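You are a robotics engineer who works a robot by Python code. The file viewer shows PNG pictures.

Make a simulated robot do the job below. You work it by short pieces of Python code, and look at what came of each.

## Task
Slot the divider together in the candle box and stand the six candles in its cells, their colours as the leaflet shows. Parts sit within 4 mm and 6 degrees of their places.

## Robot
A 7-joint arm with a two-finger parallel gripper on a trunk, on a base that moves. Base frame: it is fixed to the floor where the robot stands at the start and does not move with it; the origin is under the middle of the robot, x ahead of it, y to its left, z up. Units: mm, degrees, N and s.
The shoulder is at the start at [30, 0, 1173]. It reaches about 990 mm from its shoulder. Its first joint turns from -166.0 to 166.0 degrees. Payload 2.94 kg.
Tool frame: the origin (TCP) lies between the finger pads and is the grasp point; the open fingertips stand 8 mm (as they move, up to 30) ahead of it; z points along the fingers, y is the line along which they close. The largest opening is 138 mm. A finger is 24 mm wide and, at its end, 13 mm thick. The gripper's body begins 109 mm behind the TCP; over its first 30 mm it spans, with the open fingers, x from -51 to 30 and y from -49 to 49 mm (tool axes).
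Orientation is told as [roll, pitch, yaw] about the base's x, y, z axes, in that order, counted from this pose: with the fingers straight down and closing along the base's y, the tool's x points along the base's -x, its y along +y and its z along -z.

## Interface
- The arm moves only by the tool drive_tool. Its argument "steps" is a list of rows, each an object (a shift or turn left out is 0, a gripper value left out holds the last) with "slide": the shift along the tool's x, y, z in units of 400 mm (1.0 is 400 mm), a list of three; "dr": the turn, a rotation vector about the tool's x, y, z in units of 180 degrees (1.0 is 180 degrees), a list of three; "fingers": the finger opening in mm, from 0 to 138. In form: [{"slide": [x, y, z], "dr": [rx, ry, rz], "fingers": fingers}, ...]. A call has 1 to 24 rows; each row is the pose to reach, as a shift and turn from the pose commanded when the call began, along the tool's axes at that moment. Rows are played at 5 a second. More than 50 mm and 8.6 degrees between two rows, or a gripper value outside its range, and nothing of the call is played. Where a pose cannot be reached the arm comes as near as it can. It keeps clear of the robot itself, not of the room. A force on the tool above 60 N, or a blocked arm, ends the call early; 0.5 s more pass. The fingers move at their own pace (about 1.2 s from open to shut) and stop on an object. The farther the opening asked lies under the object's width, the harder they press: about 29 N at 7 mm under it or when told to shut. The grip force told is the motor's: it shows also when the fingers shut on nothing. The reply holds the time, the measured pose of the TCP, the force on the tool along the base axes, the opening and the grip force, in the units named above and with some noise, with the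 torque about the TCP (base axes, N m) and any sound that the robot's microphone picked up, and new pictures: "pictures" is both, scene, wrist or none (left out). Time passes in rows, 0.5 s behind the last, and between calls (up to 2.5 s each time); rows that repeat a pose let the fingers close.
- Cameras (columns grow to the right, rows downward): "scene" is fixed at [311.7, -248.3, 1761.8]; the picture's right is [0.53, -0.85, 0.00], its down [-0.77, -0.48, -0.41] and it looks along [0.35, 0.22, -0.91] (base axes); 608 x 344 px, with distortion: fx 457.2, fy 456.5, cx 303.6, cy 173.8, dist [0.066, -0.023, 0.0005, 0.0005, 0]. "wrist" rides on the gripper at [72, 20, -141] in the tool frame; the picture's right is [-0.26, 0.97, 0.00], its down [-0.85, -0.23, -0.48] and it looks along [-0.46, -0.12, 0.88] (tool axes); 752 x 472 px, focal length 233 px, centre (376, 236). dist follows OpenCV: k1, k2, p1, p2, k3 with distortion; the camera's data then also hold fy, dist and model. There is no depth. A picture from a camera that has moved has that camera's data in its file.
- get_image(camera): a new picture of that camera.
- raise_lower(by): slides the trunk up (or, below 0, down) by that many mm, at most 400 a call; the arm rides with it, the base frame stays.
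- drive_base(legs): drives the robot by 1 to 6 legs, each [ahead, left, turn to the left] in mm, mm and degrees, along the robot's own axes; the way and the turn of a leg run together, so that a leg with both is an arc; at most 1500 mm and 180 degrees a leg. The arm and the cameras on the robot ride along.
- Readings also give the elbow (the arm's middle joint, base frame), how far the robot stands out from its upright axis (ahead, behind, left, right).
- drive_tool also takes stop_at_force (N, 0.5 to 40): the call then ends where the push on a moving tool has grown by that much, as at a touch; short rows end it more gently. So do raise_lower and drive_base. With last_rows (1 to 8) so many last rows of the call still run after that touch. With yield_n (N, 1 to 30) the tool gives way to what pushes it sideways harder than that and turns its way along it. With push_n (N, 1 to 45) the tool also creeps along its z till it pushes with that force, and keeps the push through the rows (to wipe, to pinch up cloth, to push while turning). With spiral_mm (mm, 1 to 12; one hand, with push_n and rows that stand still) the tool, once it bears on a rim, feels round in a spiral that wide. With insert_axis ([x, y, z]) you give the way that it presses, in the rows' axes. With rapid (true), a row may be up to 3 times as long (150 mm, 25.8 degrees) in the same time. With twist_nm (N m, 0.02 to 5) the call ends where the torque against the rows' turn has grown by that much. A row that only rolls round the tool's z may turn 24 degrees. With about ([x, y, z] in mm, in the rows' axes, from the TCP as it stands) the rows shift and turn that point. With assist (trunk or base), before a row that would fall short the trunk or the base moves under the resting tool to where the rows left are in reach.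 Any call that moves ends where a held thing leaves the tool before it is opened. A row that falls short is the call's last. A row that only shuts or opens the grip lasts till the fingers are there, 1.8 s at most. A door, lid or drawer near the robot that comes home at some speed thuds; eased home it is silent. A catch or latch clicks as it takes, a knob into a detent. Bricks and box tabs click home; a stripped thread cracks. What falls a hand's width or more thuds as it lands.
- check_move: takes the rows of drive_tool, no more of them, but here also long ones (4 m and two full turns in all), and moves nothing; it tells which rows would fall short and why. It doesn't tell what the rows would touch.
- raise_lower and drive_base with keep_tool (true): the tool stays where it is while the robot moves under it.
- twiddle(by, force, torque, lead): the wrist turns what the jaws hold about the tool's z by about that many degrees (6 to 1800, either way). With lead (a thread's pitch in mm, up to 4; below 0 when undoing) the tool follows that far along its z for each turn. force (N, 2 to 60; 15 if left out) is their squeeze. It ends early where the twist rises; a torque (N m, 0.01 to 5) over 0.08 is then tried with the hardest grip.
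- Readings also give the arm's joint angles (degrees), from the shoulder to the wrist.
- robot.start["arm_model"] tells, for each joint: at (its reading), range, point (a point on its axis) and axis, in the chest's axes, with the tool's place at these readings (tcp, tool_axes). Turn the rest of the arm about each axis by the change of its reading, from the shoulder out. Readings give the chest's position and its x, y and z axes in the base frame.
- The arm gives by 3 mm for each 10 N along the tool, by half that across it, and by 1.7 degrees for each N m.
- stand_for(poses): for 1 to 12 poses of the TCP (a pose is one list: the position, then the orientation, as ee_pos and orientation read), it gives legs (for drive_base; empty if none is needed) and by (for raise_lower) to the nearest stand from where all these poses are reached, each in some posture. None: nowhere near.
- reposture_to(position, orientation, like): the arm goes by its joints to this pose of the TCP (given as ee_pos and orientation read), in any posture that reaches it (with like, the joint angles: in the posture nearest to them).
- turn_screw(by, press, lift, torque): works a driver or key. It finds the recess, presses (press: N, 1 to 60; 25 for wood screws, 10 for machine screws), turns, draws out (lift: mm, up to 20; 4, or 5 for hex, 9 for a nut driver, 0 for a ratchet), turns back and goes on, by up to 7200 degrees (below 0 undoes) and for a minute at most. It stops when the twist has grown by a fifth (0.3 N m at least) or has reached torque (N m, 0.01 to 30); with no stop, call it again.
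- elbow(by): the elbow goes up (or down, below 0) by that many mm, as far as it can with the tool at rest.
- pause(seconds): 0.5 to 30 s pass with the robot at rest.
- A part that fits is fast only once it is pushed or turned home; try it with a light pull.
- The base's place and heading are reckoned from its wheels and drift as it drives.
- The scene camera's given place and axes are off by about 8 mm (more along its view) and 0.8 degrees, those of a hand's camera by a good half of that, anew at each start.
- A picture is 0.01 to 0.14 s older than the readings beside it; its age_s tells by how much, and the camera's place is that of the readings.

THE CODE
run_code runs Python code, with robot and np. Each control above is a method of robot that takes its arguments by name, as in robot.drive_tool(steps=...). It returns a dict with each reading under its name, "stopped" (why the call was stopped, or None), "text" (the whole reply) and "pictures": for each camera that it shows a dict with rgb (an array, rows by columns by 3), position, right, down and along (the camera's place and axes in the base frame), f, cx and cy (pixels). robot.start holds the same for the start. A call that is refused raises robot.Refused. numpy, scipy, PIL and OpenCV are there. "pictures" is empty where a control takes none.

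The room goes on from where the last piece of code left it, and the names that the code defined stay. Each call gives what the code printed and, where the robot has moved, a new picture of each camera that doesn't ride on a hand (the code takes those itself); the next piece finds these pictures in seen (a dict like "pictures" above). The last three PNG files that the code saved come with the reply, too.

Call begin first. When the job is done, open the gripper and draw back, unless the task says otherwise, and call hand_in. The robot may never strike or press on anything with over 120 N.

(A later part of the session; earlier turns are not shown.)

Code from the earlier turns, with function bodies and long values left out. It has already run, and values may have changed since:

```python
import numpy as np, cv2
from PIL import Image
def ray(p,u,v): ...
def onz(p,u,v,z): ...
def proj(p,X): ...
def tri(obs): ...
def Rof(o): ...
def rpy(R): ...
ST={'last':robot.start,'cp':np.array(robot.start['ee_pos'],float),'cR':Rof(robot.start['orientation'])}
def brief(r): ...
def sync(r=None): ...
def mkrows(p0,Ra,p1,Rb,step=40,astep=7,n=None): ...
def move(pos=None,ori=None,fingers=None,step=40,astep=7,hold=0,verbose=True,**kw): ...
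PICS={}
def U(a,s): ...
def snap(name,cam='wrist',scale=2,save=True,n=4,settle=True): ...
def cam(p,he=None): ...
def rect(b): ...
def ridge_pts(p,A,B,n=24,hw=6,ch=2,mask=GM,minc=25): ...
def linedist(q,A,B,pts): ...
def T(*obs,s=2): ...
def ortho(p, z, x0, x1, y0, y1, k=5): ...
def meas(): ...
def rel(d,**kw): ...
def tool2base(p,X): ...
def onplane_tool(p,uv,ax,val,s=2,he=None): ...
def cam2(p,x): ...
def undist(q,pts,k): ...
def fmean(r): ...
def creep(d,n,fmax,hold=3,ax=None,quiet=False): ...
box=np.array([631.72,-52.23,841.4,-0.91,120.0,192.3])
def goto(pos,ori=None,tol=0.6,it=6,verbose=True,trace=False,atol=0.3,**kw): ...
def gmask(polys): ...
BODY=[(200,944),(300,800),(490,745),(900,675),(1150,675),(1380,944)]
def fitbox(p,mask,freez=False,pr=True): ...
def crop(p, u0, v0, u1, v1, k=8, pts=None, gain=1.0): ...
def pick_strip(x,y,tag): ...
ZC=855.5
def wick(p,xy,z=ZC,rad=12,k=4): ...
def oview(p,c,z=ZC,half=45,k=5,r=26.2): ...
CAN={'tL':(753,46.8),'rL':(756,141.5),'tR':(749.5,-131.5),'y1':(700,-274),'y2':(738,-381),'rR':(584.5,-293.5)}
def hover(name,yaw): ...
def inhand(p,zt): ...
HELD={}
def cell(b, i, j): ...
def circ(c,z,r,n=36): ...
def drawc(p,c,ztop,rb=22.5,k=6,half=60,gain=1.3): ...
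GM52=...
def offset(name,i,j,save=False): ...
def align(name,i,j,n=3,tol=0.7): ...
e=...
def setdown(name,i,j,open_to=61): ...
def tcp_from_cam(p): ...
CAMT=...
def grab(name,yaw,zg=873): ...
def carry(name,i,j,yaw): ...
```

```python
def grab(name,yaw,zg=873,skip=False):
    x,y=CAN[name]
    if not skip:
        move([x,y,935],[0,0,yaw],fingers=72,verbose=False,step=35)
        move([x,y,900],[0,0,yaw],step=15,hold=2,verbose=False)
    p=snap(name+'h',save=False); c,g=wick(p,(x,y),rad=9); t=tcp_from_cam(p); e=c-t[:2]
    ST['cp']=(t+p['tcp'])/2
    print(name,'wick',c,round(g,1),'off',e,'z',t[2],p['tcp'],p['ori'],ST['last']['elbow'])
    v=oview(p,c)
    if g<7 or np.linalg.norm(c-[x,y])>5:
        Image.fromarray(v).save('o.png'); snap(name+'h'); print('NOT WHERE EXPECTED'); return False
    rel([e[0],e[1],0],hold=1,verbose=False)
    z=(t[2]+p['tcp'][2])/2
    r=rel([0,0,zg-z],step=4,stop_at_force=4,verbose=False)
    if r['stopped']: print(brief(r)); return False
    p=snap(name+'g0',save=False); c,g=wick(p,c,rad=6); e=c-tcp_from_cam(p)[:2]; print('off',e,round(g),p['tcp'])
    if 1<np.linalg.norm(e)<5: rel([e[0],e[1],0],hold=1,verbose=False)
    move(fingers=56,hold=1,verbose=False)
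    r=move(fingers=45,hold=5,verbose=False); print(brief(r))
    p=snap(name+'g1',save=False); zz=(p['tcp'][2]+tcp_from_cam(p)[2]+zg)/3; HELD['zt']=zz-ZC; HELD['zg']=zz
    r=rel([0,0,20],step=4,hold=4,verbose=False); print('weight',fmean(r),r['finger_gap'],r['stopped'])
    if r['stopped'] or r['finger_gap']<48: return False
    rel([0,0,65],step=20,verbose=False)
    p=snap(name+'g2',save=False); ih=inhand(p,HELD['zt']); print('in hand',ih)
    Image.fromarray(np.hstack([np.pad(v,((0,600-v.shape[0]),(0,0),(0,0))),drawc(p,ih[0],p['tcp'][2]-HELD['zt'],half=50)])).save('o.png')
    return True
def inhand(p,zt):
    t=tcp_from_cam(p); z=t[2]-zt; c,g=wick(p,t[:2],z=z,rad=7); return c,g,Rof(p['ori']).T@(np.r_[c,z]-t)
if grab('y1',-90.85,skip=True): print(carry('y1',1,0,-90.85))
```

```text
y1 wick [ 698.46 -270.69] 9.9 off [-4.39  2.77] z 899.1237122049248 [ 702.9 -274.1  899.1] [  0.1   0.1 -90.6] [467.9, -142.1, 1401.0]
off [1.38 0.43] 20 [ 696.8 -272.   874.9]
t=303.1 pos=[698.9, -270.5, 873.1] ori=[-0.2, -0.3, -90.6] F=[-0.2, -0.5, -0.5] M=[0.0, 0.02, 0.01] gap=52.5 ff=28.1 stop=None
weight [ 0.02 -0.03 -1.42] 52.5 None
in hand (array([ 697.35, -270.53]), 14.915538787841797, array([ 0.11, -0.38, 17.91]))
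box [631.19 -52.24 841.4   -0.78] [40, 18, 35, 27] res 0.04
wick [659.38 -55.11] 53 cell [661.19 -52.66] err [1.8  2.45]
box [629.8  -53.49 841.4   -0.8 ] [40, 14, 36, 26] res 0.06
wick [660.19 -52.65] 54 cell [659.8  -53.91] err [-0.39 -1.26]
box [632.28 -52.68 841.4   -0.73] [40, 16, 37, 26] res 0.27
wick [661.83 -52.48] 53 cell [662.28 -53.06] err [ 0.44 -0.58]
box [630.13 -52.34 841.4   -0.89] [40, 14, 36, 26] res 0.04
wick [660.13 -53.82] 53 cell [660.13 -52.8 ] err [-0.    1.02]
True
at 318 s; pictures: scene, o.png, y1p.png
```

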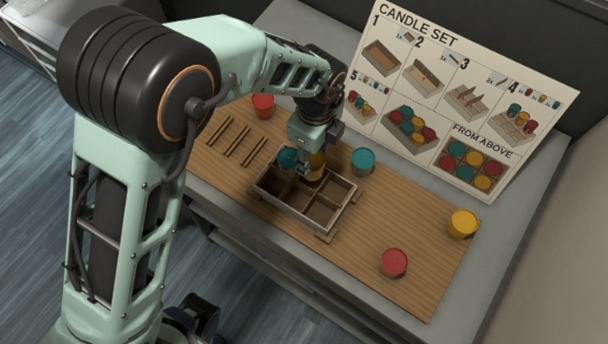

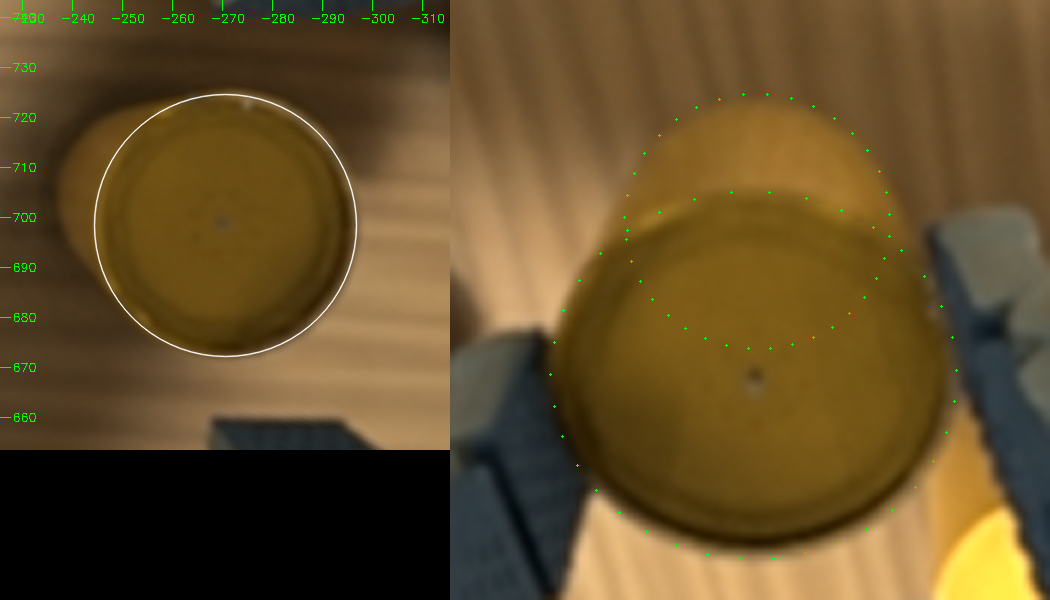

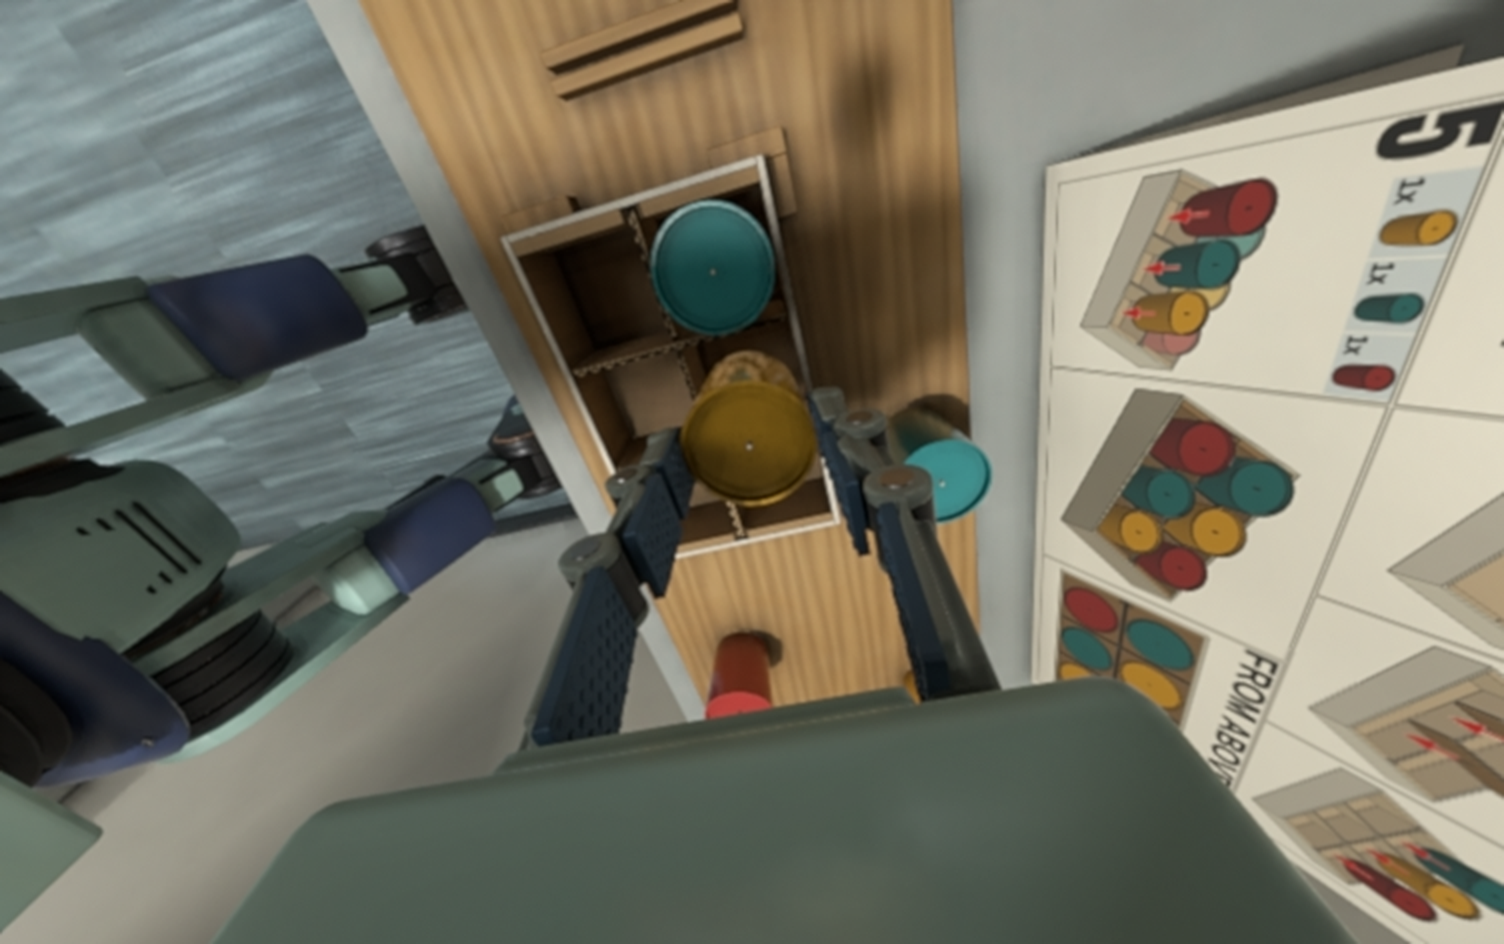

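```python
def offset(name,i,j,save=False):
    p=snap(name,save=save); b=fitbox(p,GM52,True,pr=False); c,g,t=inhand(p,HELD['zt']); e=cell(b,i,j)-c
    print('box',b[:4],'wick',c,round(g),'err',e); return e
def place(name,i,j,open_to=61):
    e=align(name+'p',i,j,n=2)
    if np.linalg.norm(e)>2.5: return False
    r=rel([0,0,897-meas()[0][2]],step=4,stop_at_force=3,verbose=False)
    if r['stopped']: print(brief(r)); return False
    e=align(name+'q',i,j,n=2)
    if np.linalg.norm(e)>2.5: return False
    return setdown(name,i,j,open_to)
print(place('y1',1,0))
```

```text
box [630.49 -50.9  840.54  -0.9 ] wick [661.09 -51.09] 55 err [-0.6  -0.28]
box [630.9  -52.96 841.    -0.92] wick [661.64 -53.34] 58 err [-0.75 -0.1 ]
box [631.15 -51.78 840.46  -0.89] wick [660.54 -51.95] 58 err [ 0.61 -0.29]
[660.7, -53.1, 877.9] [ 0.11 -0.04 -1.67] 52.5
[658.5, -53.6, 878.7] [ 0.02 -0.42 -1.53] 52.5
[658.7, -53.0, 877.8] [-0.19  0.17 -1.47] 52.5
[658.8, -53.0, 877.3] [-0.02  0.49 -1.41] 52.5
[660.1, -53.9, 876.6] [-0.1  -0.24 -0.8 ] 52.5
[660.1, -53.9, 876.6] [-0.15 -0.05  2.8 ] 52.5
box [630.87 -53.58 840.83  -0.87] wick [659.94 -54.17] 62 err [0.93 0.14]
t=332.6 pos=[659.9, -52.0, 874.3] ori=[-0.2, -0.3, -90.6] F=[0.0, -0.1, -0.5] M=[-0.04, 0.04, -0.02] gap=61.0 ff=0.1 stop=None
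  >> ['mean force: [0.12, 0.17, 0.72]', "joints allow a turn about the tool's z of: [130.0, -310.0]"]
box [631.67 -52.32 841.4   -0.89] [40, 14, 37, 26] res 0.13
placed err [-1.01  0.65] 11.718538284301758
True
at 336 s; pictures: scene, y1e.png
```

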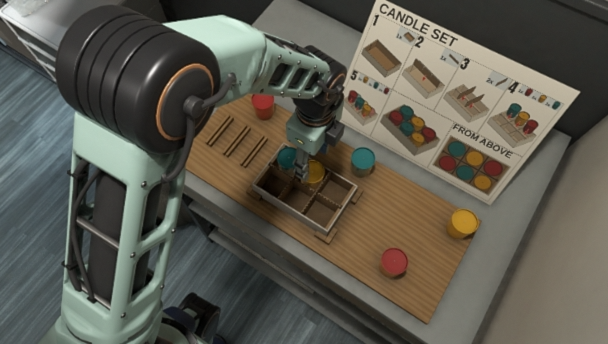

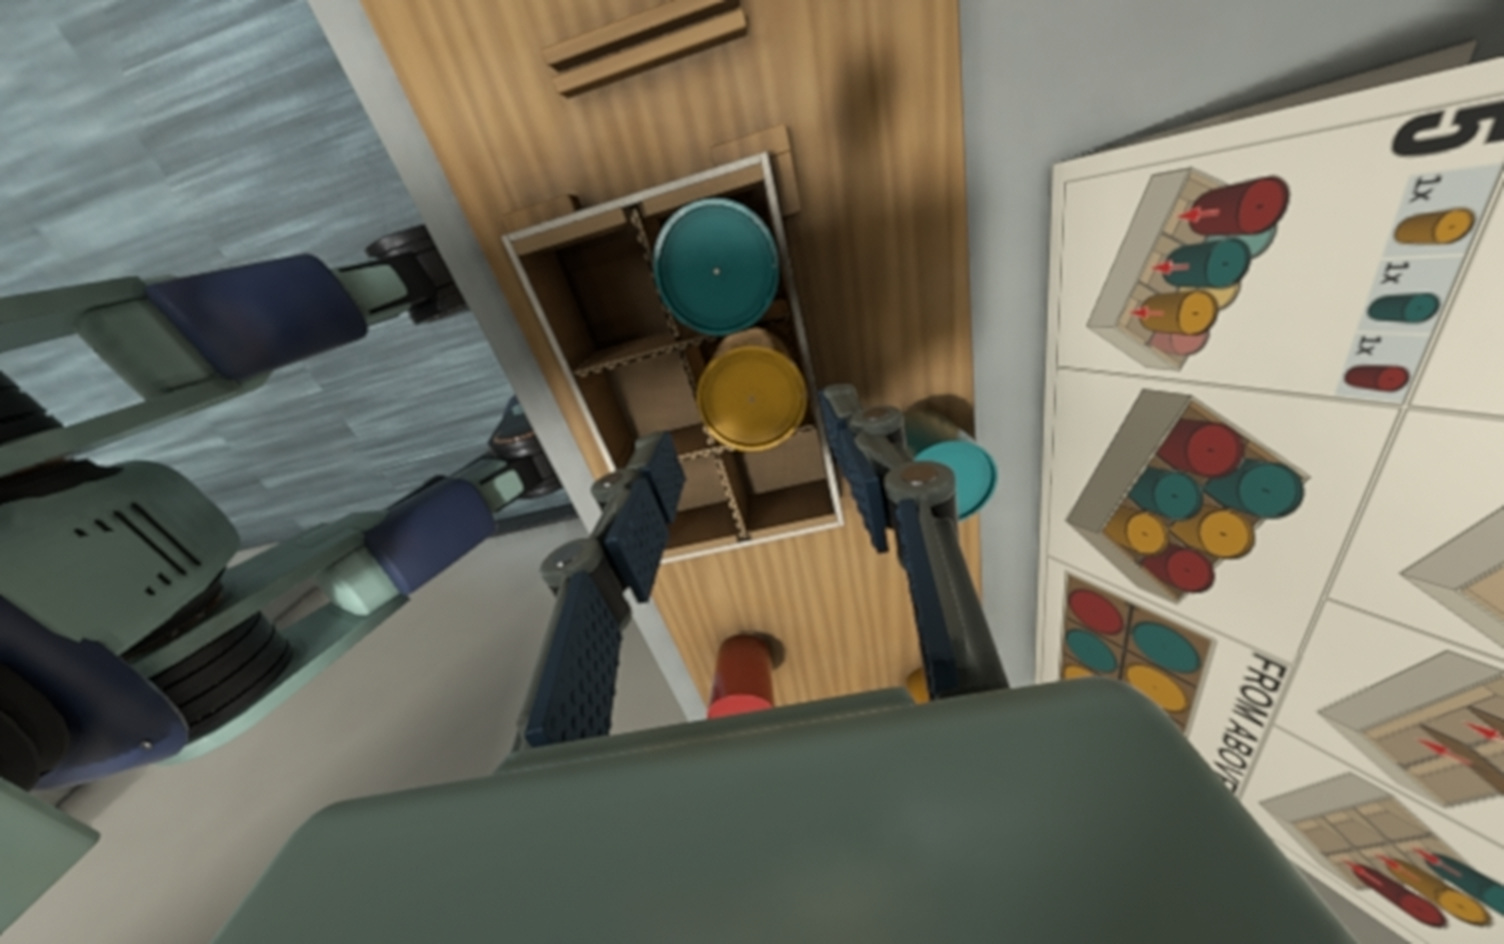

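```python
def carry(name,i,j,yaw):
    c=cell(box,i,j)
    move([c[0],c[1],960],[0,0,yaw],step=20,astep=6,verbose=False)
    move([c[0],c[1],950],[0,0,yaw],step=10,hold=2,verbose=False)
    e=align(name+'p',i,j,n=1)
    if np.linalg.norm(e)>6: return False
    r=rel([0,0,-18],step=4,stop_at_force=3,verbose=False)
    if r['stopped']: print(brief(r)); return False
    e=offset(name+'p',i,j,save=True)
    return np.linalg.norm(e)<2.5
if grab('rL',-90.85): print(carry('rL',1,-1,-90.85))
```

```text
rL wick [754.95 141.5 ] 24.1 off [ 1.37 -0.3 ] z 898.3737735319041 [752.9 141.2 899.5] [ -0.2  -0.1 -90.7] [476.1, 64.8, 1371.1]
off [ 0.49 -0.5 ] 46 [754.6 140.6 873.1]
t=344.7 pos=[754.8, 140.5, 873.3] ori=[-0.2, -0.1, -90.7] F=[-0.3, -0.4, 0.0] M=[-0.01, 0.04, 0.0] gap=52.5 ff=27.7 stop=None
weight [-0.11  0.12 -1.35] 52.5 None
in hand (array([757.24, 135.74]), 8.64739990234375, array([-6.31,  1.3 , 17.93]))
box [630.65 -52.35 842.28  -0.88] wick [ 662.21 -113.61] 44 err [-2.5   0.81]
box [630.   -52.12 839.66  -0.87] wick [ 657.81 -111.99] 43 err [ 1.28 -0.58]
True
at 356 s; pictures: scene, o.png, rLp.png
```

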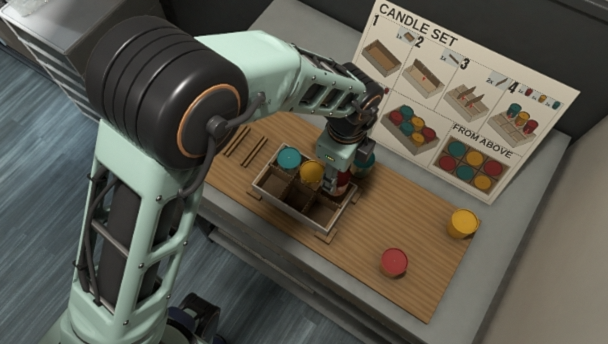

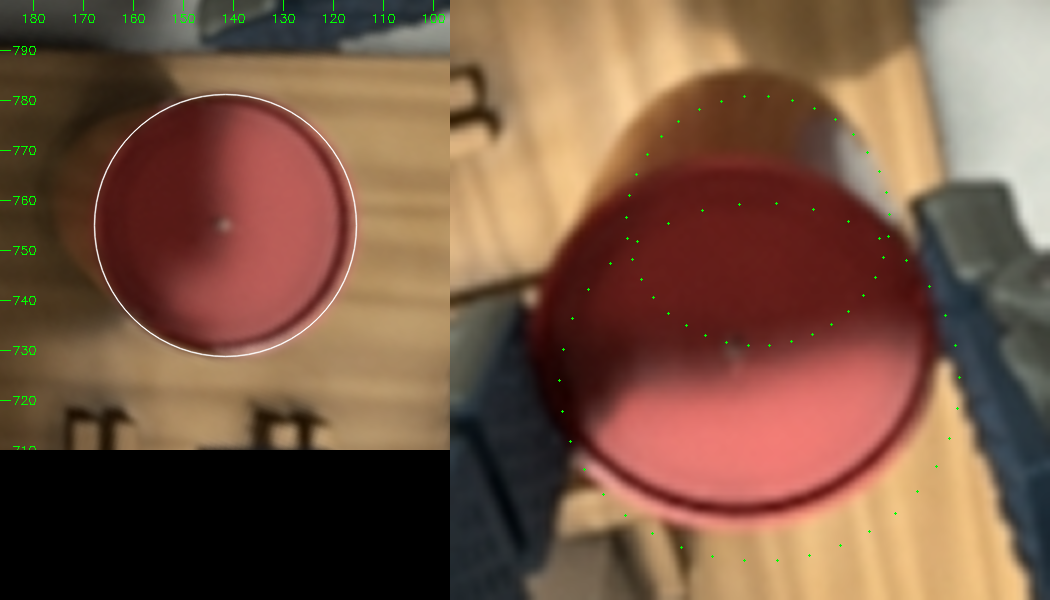

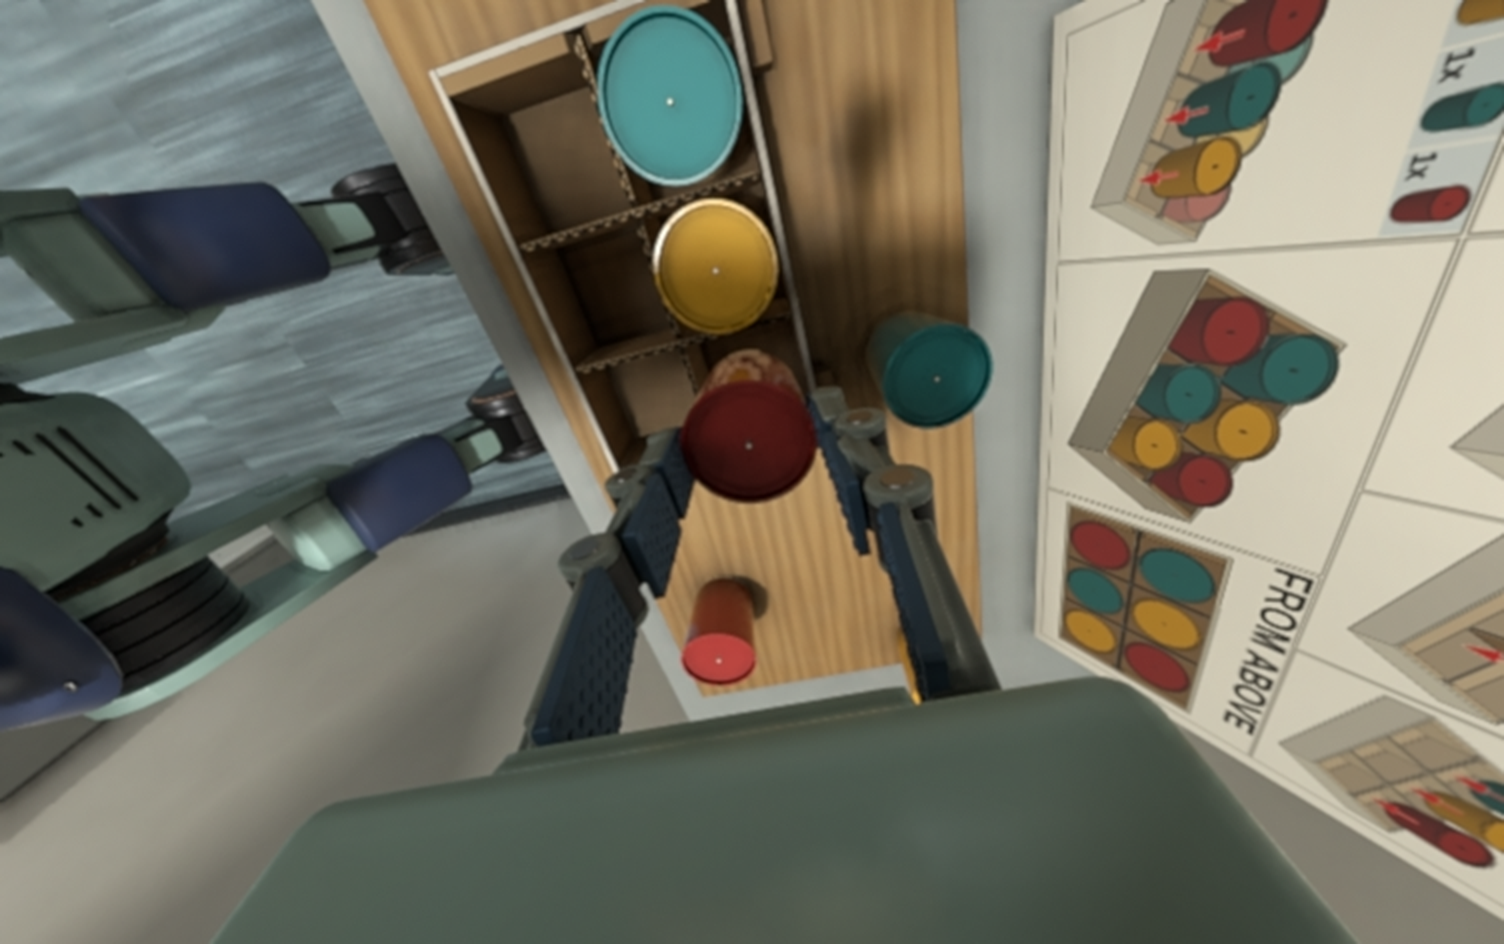

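```python
print(place('rL',1,-1))
```

```text
box [630.01 -52.12 839.63  -0.87] wick [ 657.82 -112.  ] 43 err [ 1.28 -0.56]
box [630.23 -53.28 840.99  -0.93] wick [ 659.42 -113.57] 44 err [-0.17 -0.19]
box [631.48 -53.41 840.77  -0.86] wick [ 661.32 -113.55] 41 err [-0.74 -0.3 ]
box [630.84 -52.76 841.22  -0.93] wick [ 659.81 -113.43] 40 err [0.04 0.19]
[659.6, -113.8, 879.4] [-0.05  0.28 -1.3 ] 52.5
[658.7, -113.9, 878.1] [ 0.25  0.23 -1.45] 52.5
[659.2, -114.0, 877.2] [ 0.   -0.26 -1.3 ] 52.5
[658.9, -113.3, 875.7] [-0.28 -0.02 -0.04] 52.5
[659.0, -113.3, 875.7] [-0.14  0.02  2.45] 52.5
box [630.43 -52.39 839.84  -0.76] wick [ 658.7  -114.06] 40 err [0.93 1.28]
t=371.1 pos=[659.1, -113.0, 874.1] ori=[-0.3, -0.1, -90.6] F=[0.5, 0.3, -0.8] M=[-0.01, 0.03, -0.03] gap=61.4 ff=0.1 stop=None
  >> ['mean force: [0.12, -0.04, 0.34]', "joints allow a turn about the tool's z of: [140.0, -310.0]"]
box [629.62 -53.37 841.4   -0.88] [21, 27, 0, 40] res 0.27
placed err [-0.06 -1.49] 50.949581146240234
True
at 374 s; pictures: scene, rLe.png
```

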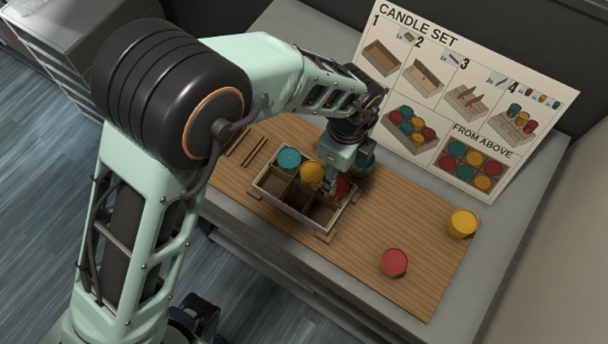

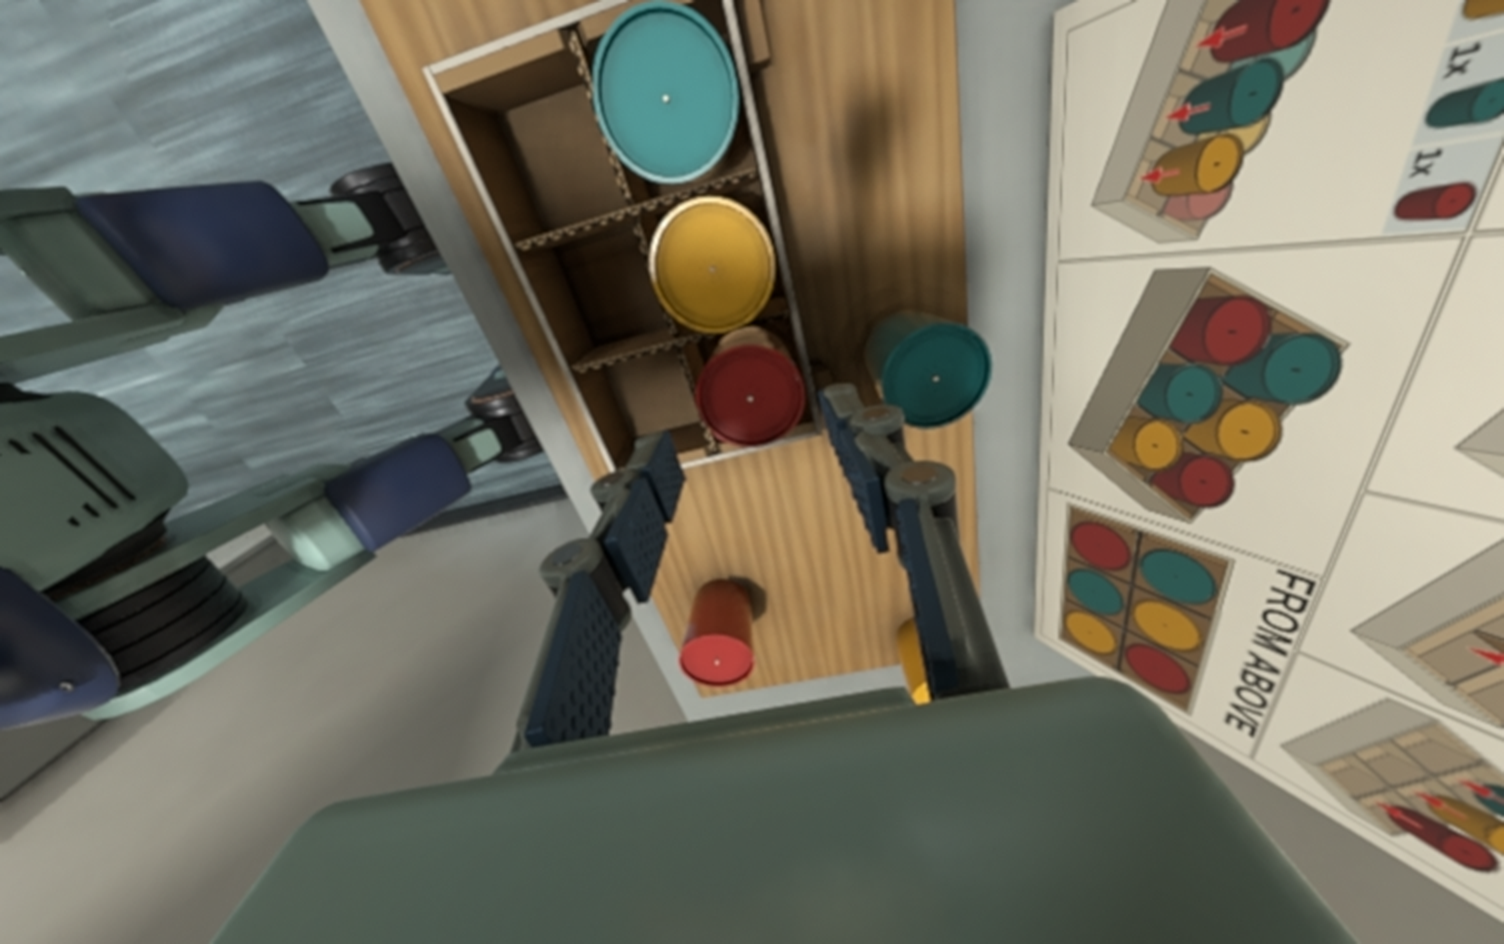

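```python
PLACED=[(1,1),(1,0),(1,-1)]
def fullmask(p,base):
    m=base.copy(); q=cam(p)
    for i,j in PLACED:
        P=proj(q,np.vstack([circ(cell(box,i,j),ZC+3,30),circ(cell(box,i,j),842,28)]))
        cv2.fillConvexPoly(m,cv2.convexHull(P.round().astype(np.int32)),1)
    return m
def offset(name,i,j,save=False):
    p=snap(name,save=save); b=fitbox(p,fullmask(p,GM52),True,pr=False); c,g,t=inhand(p,HELD['zt']); e=cell(b,i,j)-c
    print('box',b[:4],'wick',c,round(g),t[:2],'err',e)
    if g<12: return e*0+9
    return e
move([640,-200,945],[0,0,-45],verbose=False)
if grab('rR',-0.85): print(carry('rR',-1,1,-0.85))
```

```text
rR wick [ 585.05 -292.15] 21.7 off [-0.12  2.01] z 901.6626961232137 [ 585.  -294.7  901.7] [-0.1  0.2 -0.7] [388.0, -199.5, 1446.8]
off [ 0.33 -0.25] 38 [ 585.6 -292.4  873.7]
t=385.2 pos=[585.6, -292.1, 873.8] ori=[-0.1, 0.2, -0.7] F=[0.3, 0.1, -0.1] M=[-0.04, -0.03, 0.03] gap=52.1 ff=28.3 stop=None
weight [ 0.04  0.07 -1.42] 52.1 None
in hand (array([ 586.91, -294.08]), 41.49653625488281, array([ 0.1 , -0.29, 18.02]))
box [632.   -52.24 841.62  -0.81] wick [603.63   7.03] 51 [-0.23 -0.48] err [-0.78  1.16]
box [631.05 -53.44 840.76  -0.72] wick [601.6    7.04] 51 [-0.31 -0.46] err [ 0.2 -0.1]
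True
at 397 s; pictures: scene, o.png, rRp.png
```

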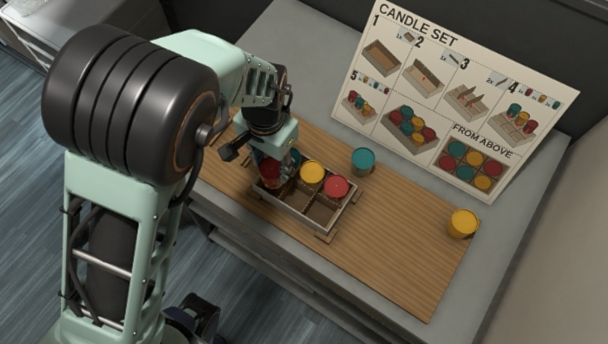

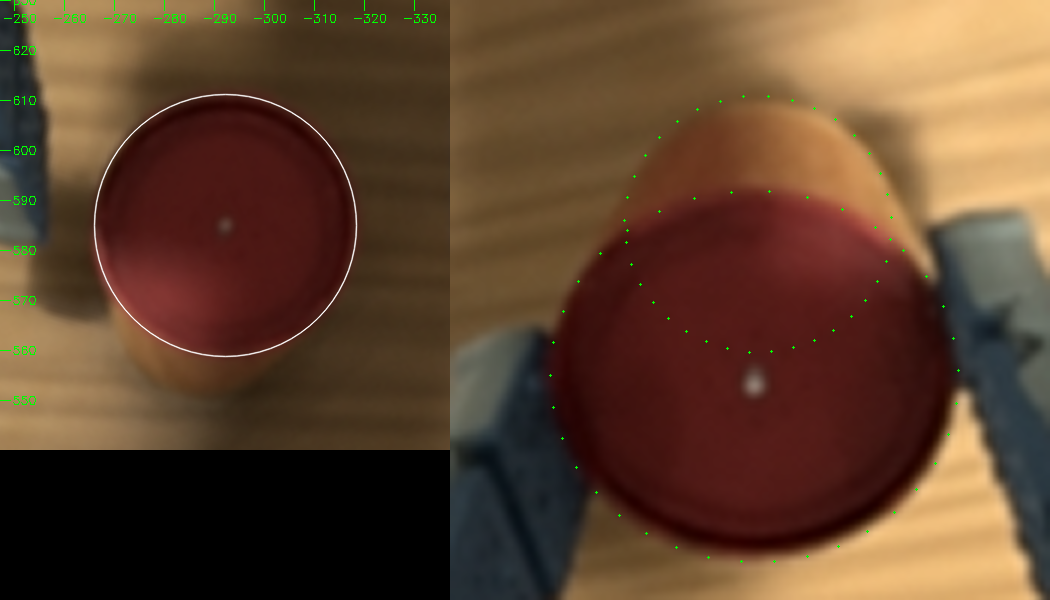

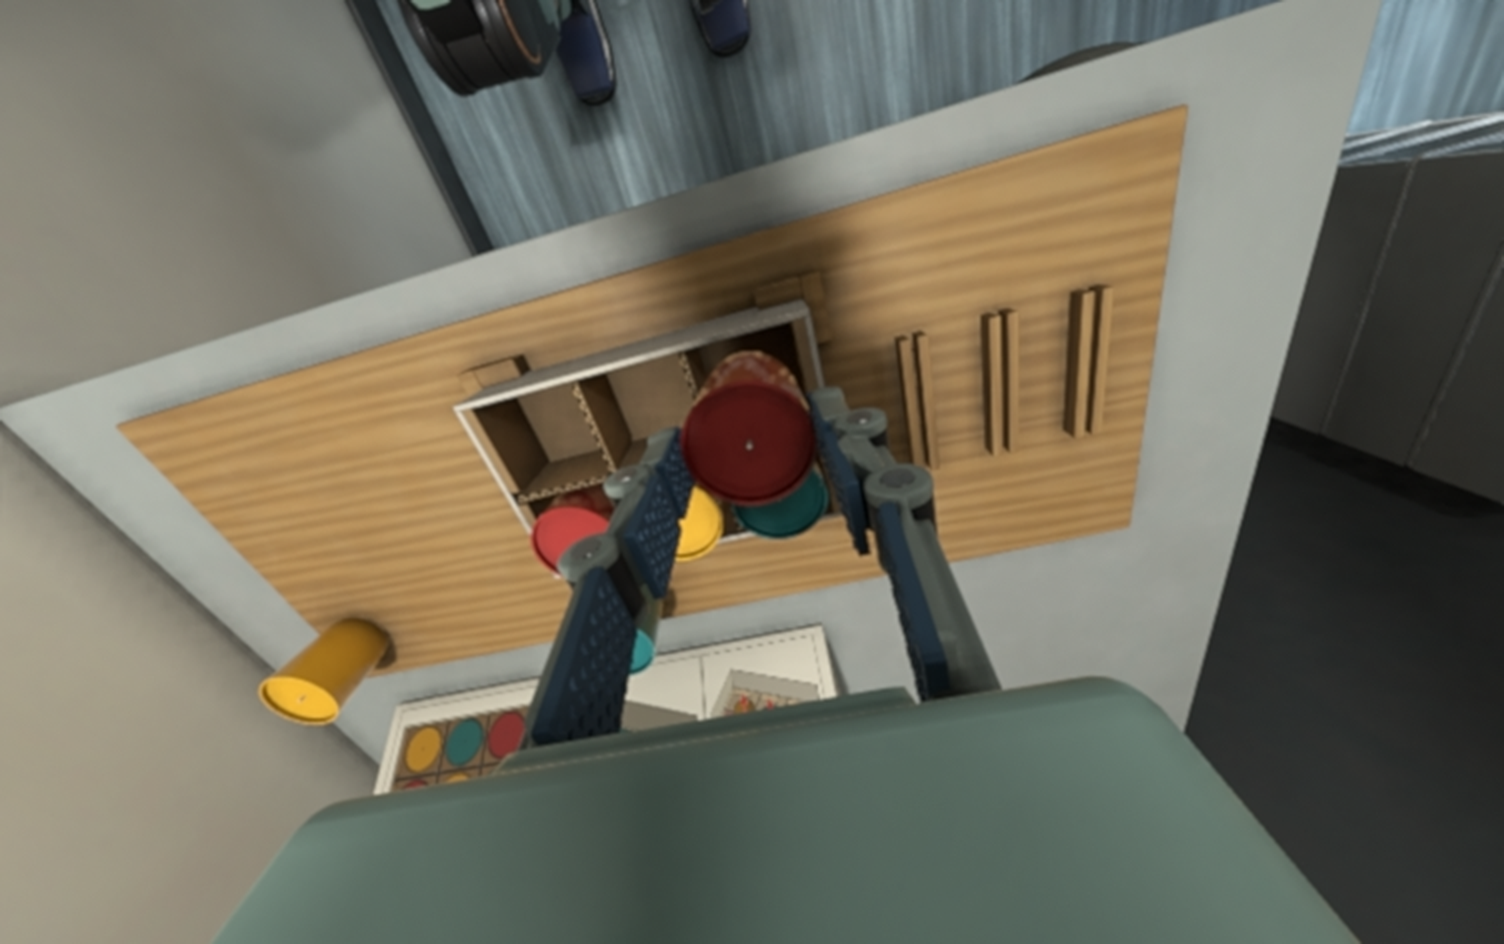

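```python
ok=place('rR',-1,1); print(ok)
if ok:
    PLACED.append((-1,1))
    x,y=CAN['y2']
    rows=[mkrows(ST['cp'],ST['cR'],[x,y,z],Rof([0,0,-0.85]),n=1)[0] for z in(960,900,873)]
    print(robot.check_move(steps=rows)['text'])
```

```text
box [631.09 -53.31 840.77  -0.72] wick [601.71   7.16] 50 [-0.32 -0.44] err [ 0.13 -0.1 ]
box [630.28 -53.34 841.86  -0.69] wick [600.36   6.88] 50 [ 0.04 -0.62] err [0.65 0.13]
[601.0, 9.0, 879.8] [ 0.1  -0.11 -1.86] 52.1
[600.7, 10.4, 877.8] [ 0.02 -0.11 -0.99] 52.1
[600.7, 10.4, 877.4] [-0.03 -0.19 -1.39] 52.1
[600.7, 8.8, 876.5] [ 0.04  0.05 -1.54] 52.1
[600.7, 8.8, 876.4] [-0.38  0.02 -0.11] 52.1
[600.7, 8.9, 876.4] [-0.38  0.27  2.59] 52.1
box [631.84 -52.25 842.2   -0.86] wick [601.77   8.67] 54 [-0.58 -0.14] err [ 0.97 -0.48]
t=410.4 pos=[600.7, 8.9, 874.9] ori=[-0.2, 0.2, -0.7] F=[-0.1, 0.2, 0.9] M=[-0.01, 0.02, 0.0] gap=61.3 ff=0.0 stop=None
  >> ['mean force: [0.22, -0.04, 0.5]', "joints allow a turn about the tool's z of: [220.0, -240.0]"]
box [630.37 -52.19 841.4   -0.79] [11, 6, 29, 31] res 0.05
placed err [-1.38  0.75] 19.143308639526367
True
every row is in reach
at 414 s; pictures: scene, rRe.png
```

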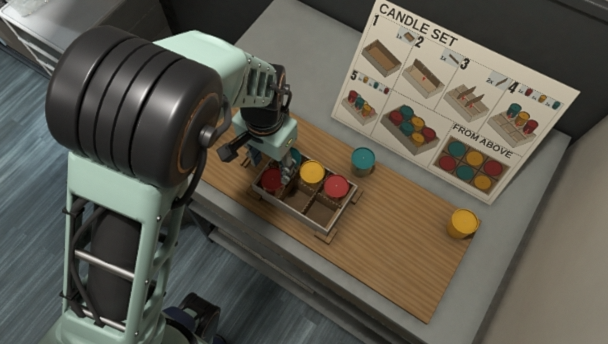

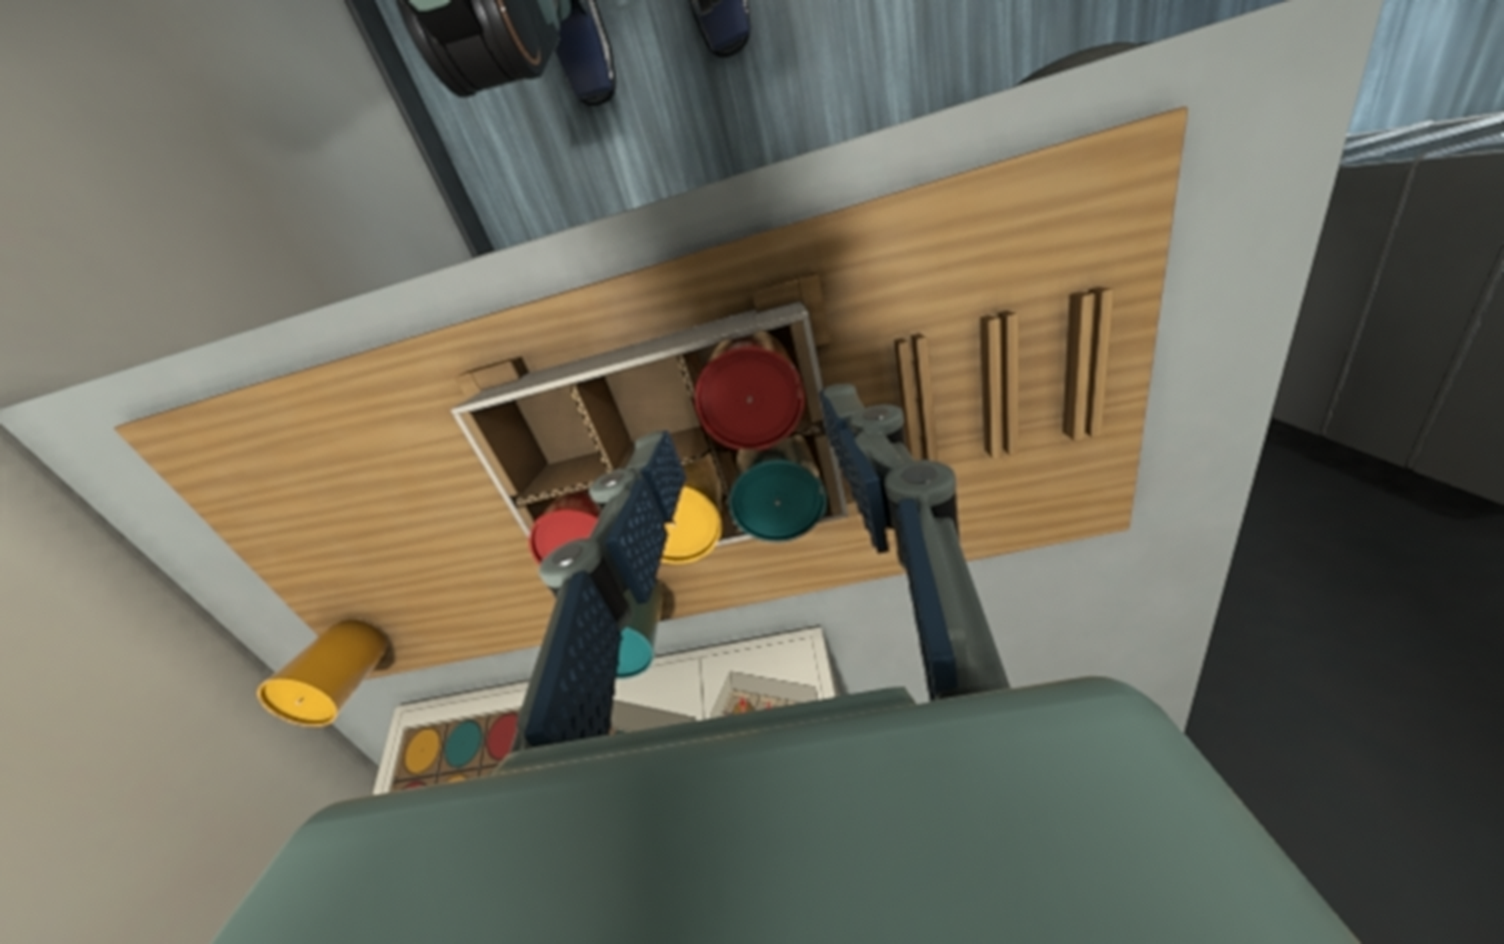

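```python
p=PICS['y1h']
print('table edge',onz(cam(p),*U((606,681),2),786),onz(cam(p),*U((925,625),2),786))
print('wall foot',onz(cam(p),*U((265,517),2),0),onz(cam(p),*U((440,470),2),0))
p=PICS['rRe']
print('wall foot',onz(cam(p),*U((364,0),2),0),onz(cam(p),*U((493,250),2),0), 'table corner',onz(cam(p),*U((2,410),2),786))
print(wick(p,CAN['y2']))
```

```text
table edge [ 515.33 -491.85  786.  ] [ 778.59 -498.7   786.  ]
wall foot [-730.93 -516.84    0.  ] [-193.33 -518.72    0.  ]
wall foot [  24.43 -517.63    0.  ] [ 426.56 -508.86    0.  ] table corner [ 496.45 -478.99  786.  ]
(array([ 735.73, -377.93]), 17.99224853515625)
at 414 s; pictures: none, as the robot has not moved
```

```python
CAN['y2']=(736.2,-378.5)
move([700,-300,945],[0,0,-0.85],verbose=False,step=35)
if grab('y2',-0.85): print(carry('y2',-1,-1,-0.85))
```

```text
y2 wick [ 736.02 -374.74] 41.3 off [-0.66  2.68] z 898.8329848989459 [ 736.1 -376.2  898.3] [ 0.   0.2 -0.7] [459.0, -246.1, 1341.0]
off [-0.31 -0.16] 29 [ 735.7 -375.6  873.8]
t=424.0 pos=[736.8, -375.4, 874.4] ori=[0.0, 0.2, -0.7] F=[0.0, 0.3, -0.3] M=[-0.01, -0.02, 0.01] gap=52.8 ff=27.7 stop=None
weight [-0.02  0.22 -1.27] 52.8 None
in hand (array([ 735.79, -375.19]), 17.06623649597168, array([ 0.83, -0.28, 18.58]))
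box [630.28 -54.   840.33  -0.96] wick [ 597.79 -114.56] 11 [1.44 0.15] err [1.49 1.07]
False
at 433 s; pictures: scene, o.png
```

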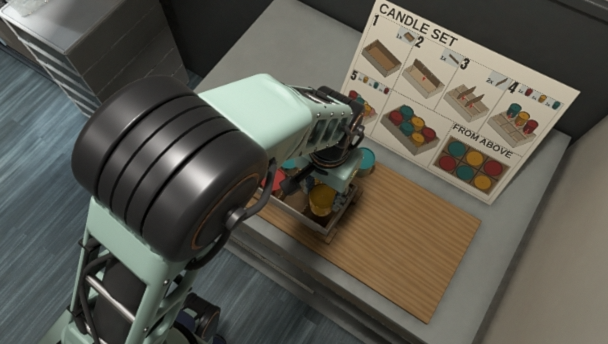

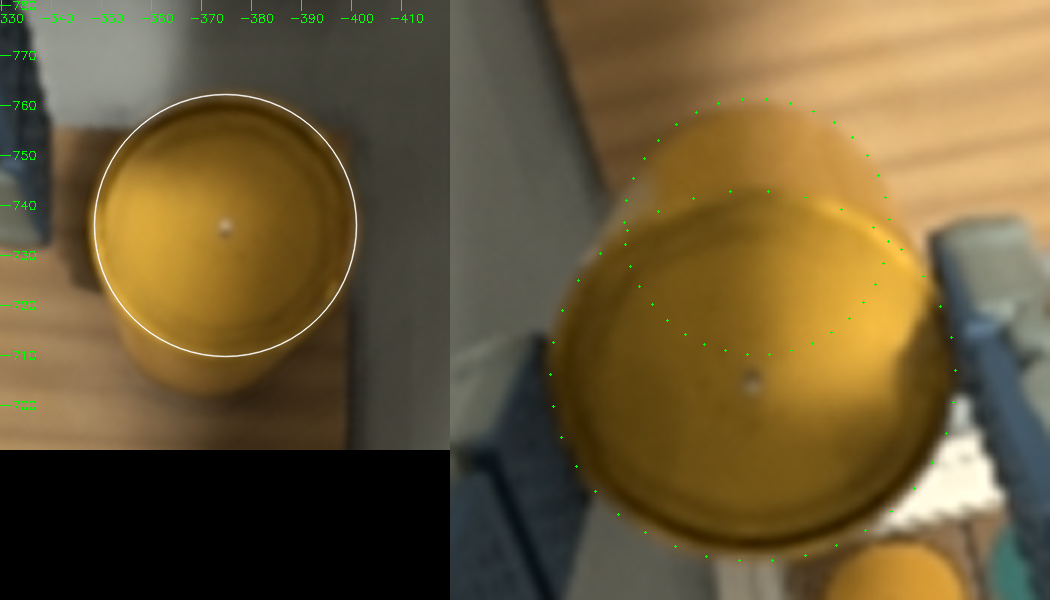

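```python
def offset(name,i,j,save=False):
    p=snap(name,save=save); b=fitbox(p,fullmask(p,GM52),True,pr=False); c,g,t=inhand(p,HELD['zt']); e=cell(b,i,j)-c
    print('box',b[:4],'wick',c,round(g),t[:2],'err',e)
    if g<6 or np.linalg.norm(t[:2])>3: return e*0+9
    return e
e=align('y2p',-1,-1,n=1)
if np.linalg.norm(e)<5:
    r=rel([0,0,-18],step=4,stop_at_force=3)
    e=offset('y2p',-1,-1,save=True)
    p=PICS['y2p']; Image.fromarray(drawc(p,inhand(p,HELD['zt'])[0],p['tcp'][2]-HELD['zt'],half=70)).save('o.png')
```

```text
box [630.27 -54.09 840.39  -0.96] wick [ 597.9  -114.69] 11 [1.43 0.11] err [1.37 1.11]
t=435.7 pos=[601.1, -112.4, 934.1] ori=[0.0, 0.2, -0.7] F=[-0.1, 0.0, -1.7] M=[0.0, 0.0, 0.0] gap=52.8 ff=28.3 stop=None
  >> ["joints allow a turn about the tool's z of: [230.0, -220.0]"]
box [631.14 -53.66 841.5   -0.86] wick [ 600.68 -114.23] 11 [ 1.13 -0.03] err [-0.44  1.02]
at 436 s; pictures: scene, y2p.png, o.png
```

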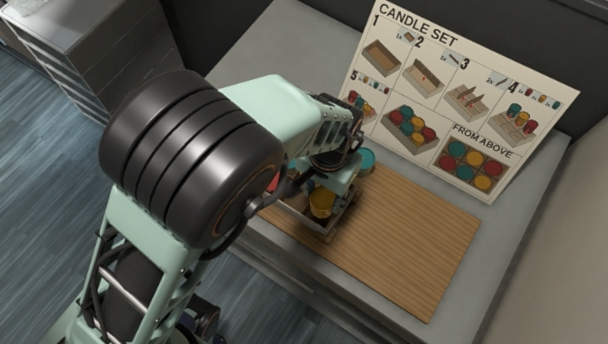

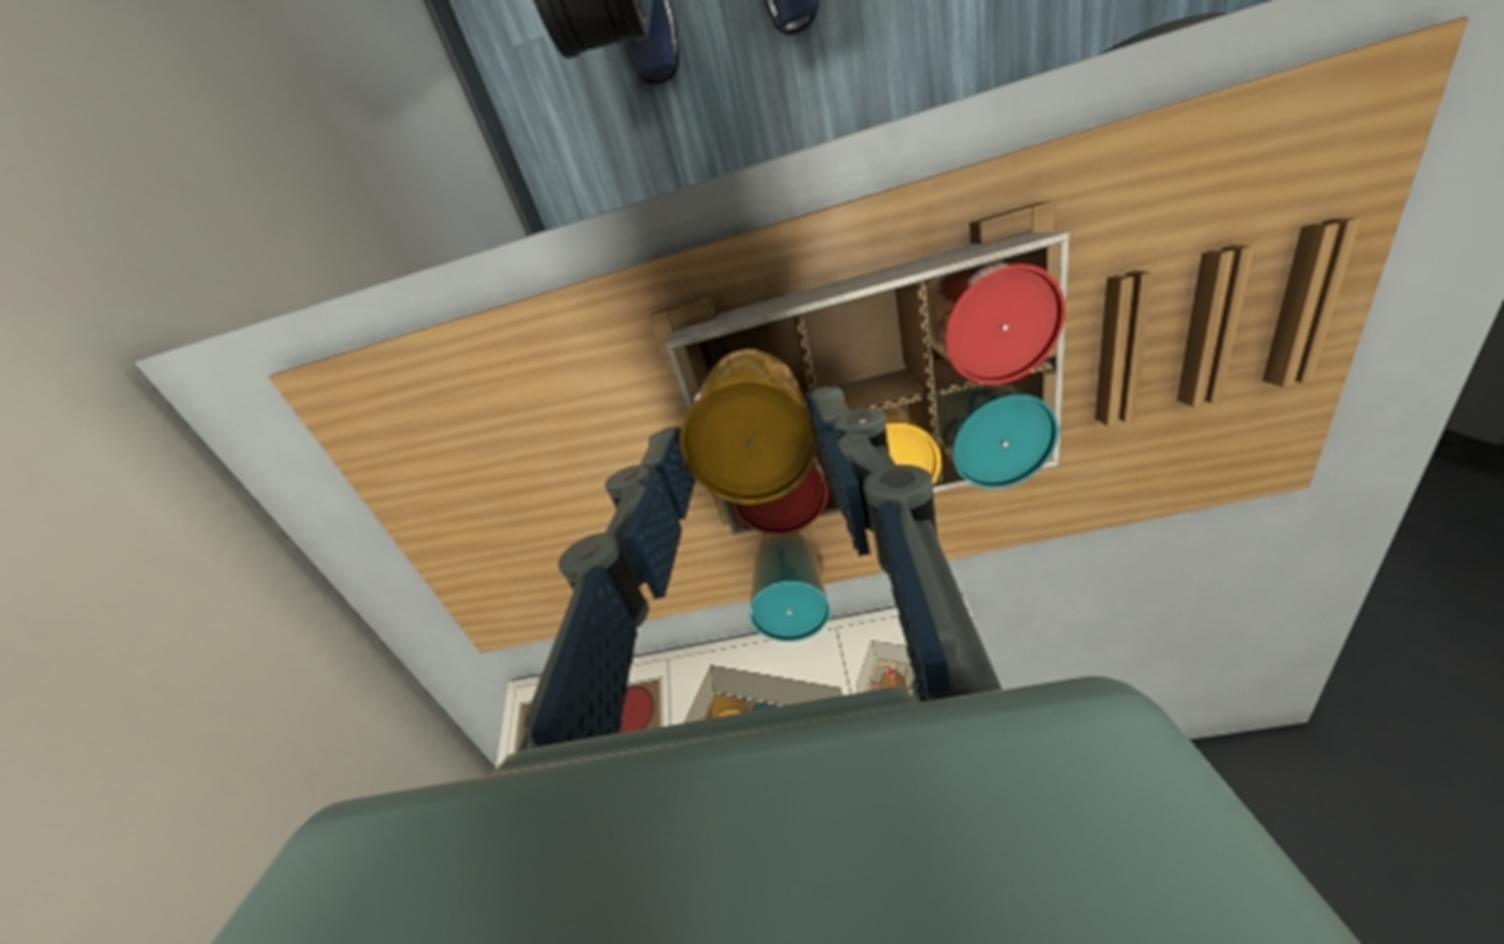

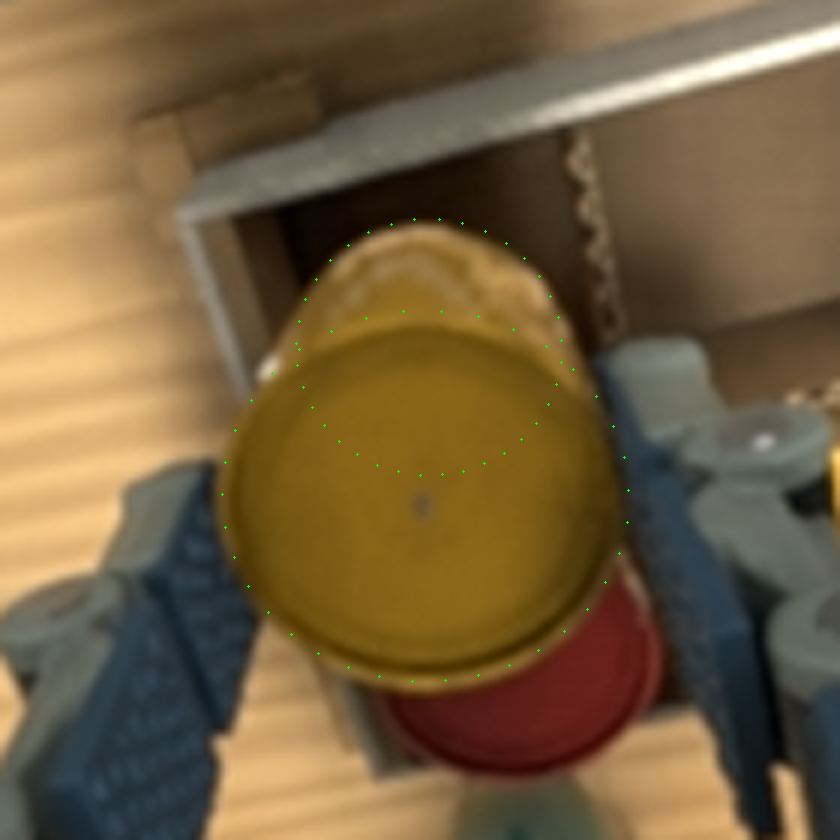

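```python
ok=place('y2',-1,-1); print(ok)
if ok: PLACED.append((-1,-1))
```

```text
box [631.16 -53.59 841.56  -0.87] wick [ 600.84 -114.18] 11 [ 1.08 -0.08] err [-0.58  1.06]
box [631.34 -52.62 840.71  -0.8 ] wick [ 601.95 -112.39] 28 [ 0.66 -0.28] err [-1.44  0.19]
box [630.22 -52.58 839.93  -0.87] wick [ 597.24 -112.4 ] 25 [ 0.68 -0.18] err [2.08 0.28]
box [629.88 -53.67 841.41  -0.92] wick [ 599.45 -112.92] 25 [ 0.86 -0.72] err [-0.53 -0.26]
[602.1, -111.7, 880.8] [-0.1  -0.28 -1.31] 52.8
[601.5, -111.5, 878.2] [-0.06  0.42 -1.23] 52.8
[602.8, -110.4, 879.7] [ 0.09 -0.06 -1.38] 52.8
[602.9, -110.4, 879.2] [ 0.12 -0.14 -1.37] 52.8
[602.0, -110.9, 877.8] [-0.16  0.27  0.73] 52.8
box [631.14 -51.91 840.12  -0.8 ] wick [ 601.68 -111.44] 24 [ 0.93 -0.23] err [-1.38 -0.05]
t=451.7 pos=[602.2, -111.0, 876.7] ori=[0.0, 0.2, -0.7] F=[0.3, 0.5, -0.2] M=[-0.01, 0.0, 0.02] gap=61.2 ff=0.1 stop=None
  >> ['mean force: [-0.04, 0.13, 0.09]', "joints allow a turn about the tool's z of: [230.0, -220.0]"]
box [630.69 -52.99 841.4   -0.95] [33, 2, 9, 29] res 0.08
placed err [1.61 0.7 ] 26.543437957763672
True
at 455 s; pictures: scene, y2e.png
```

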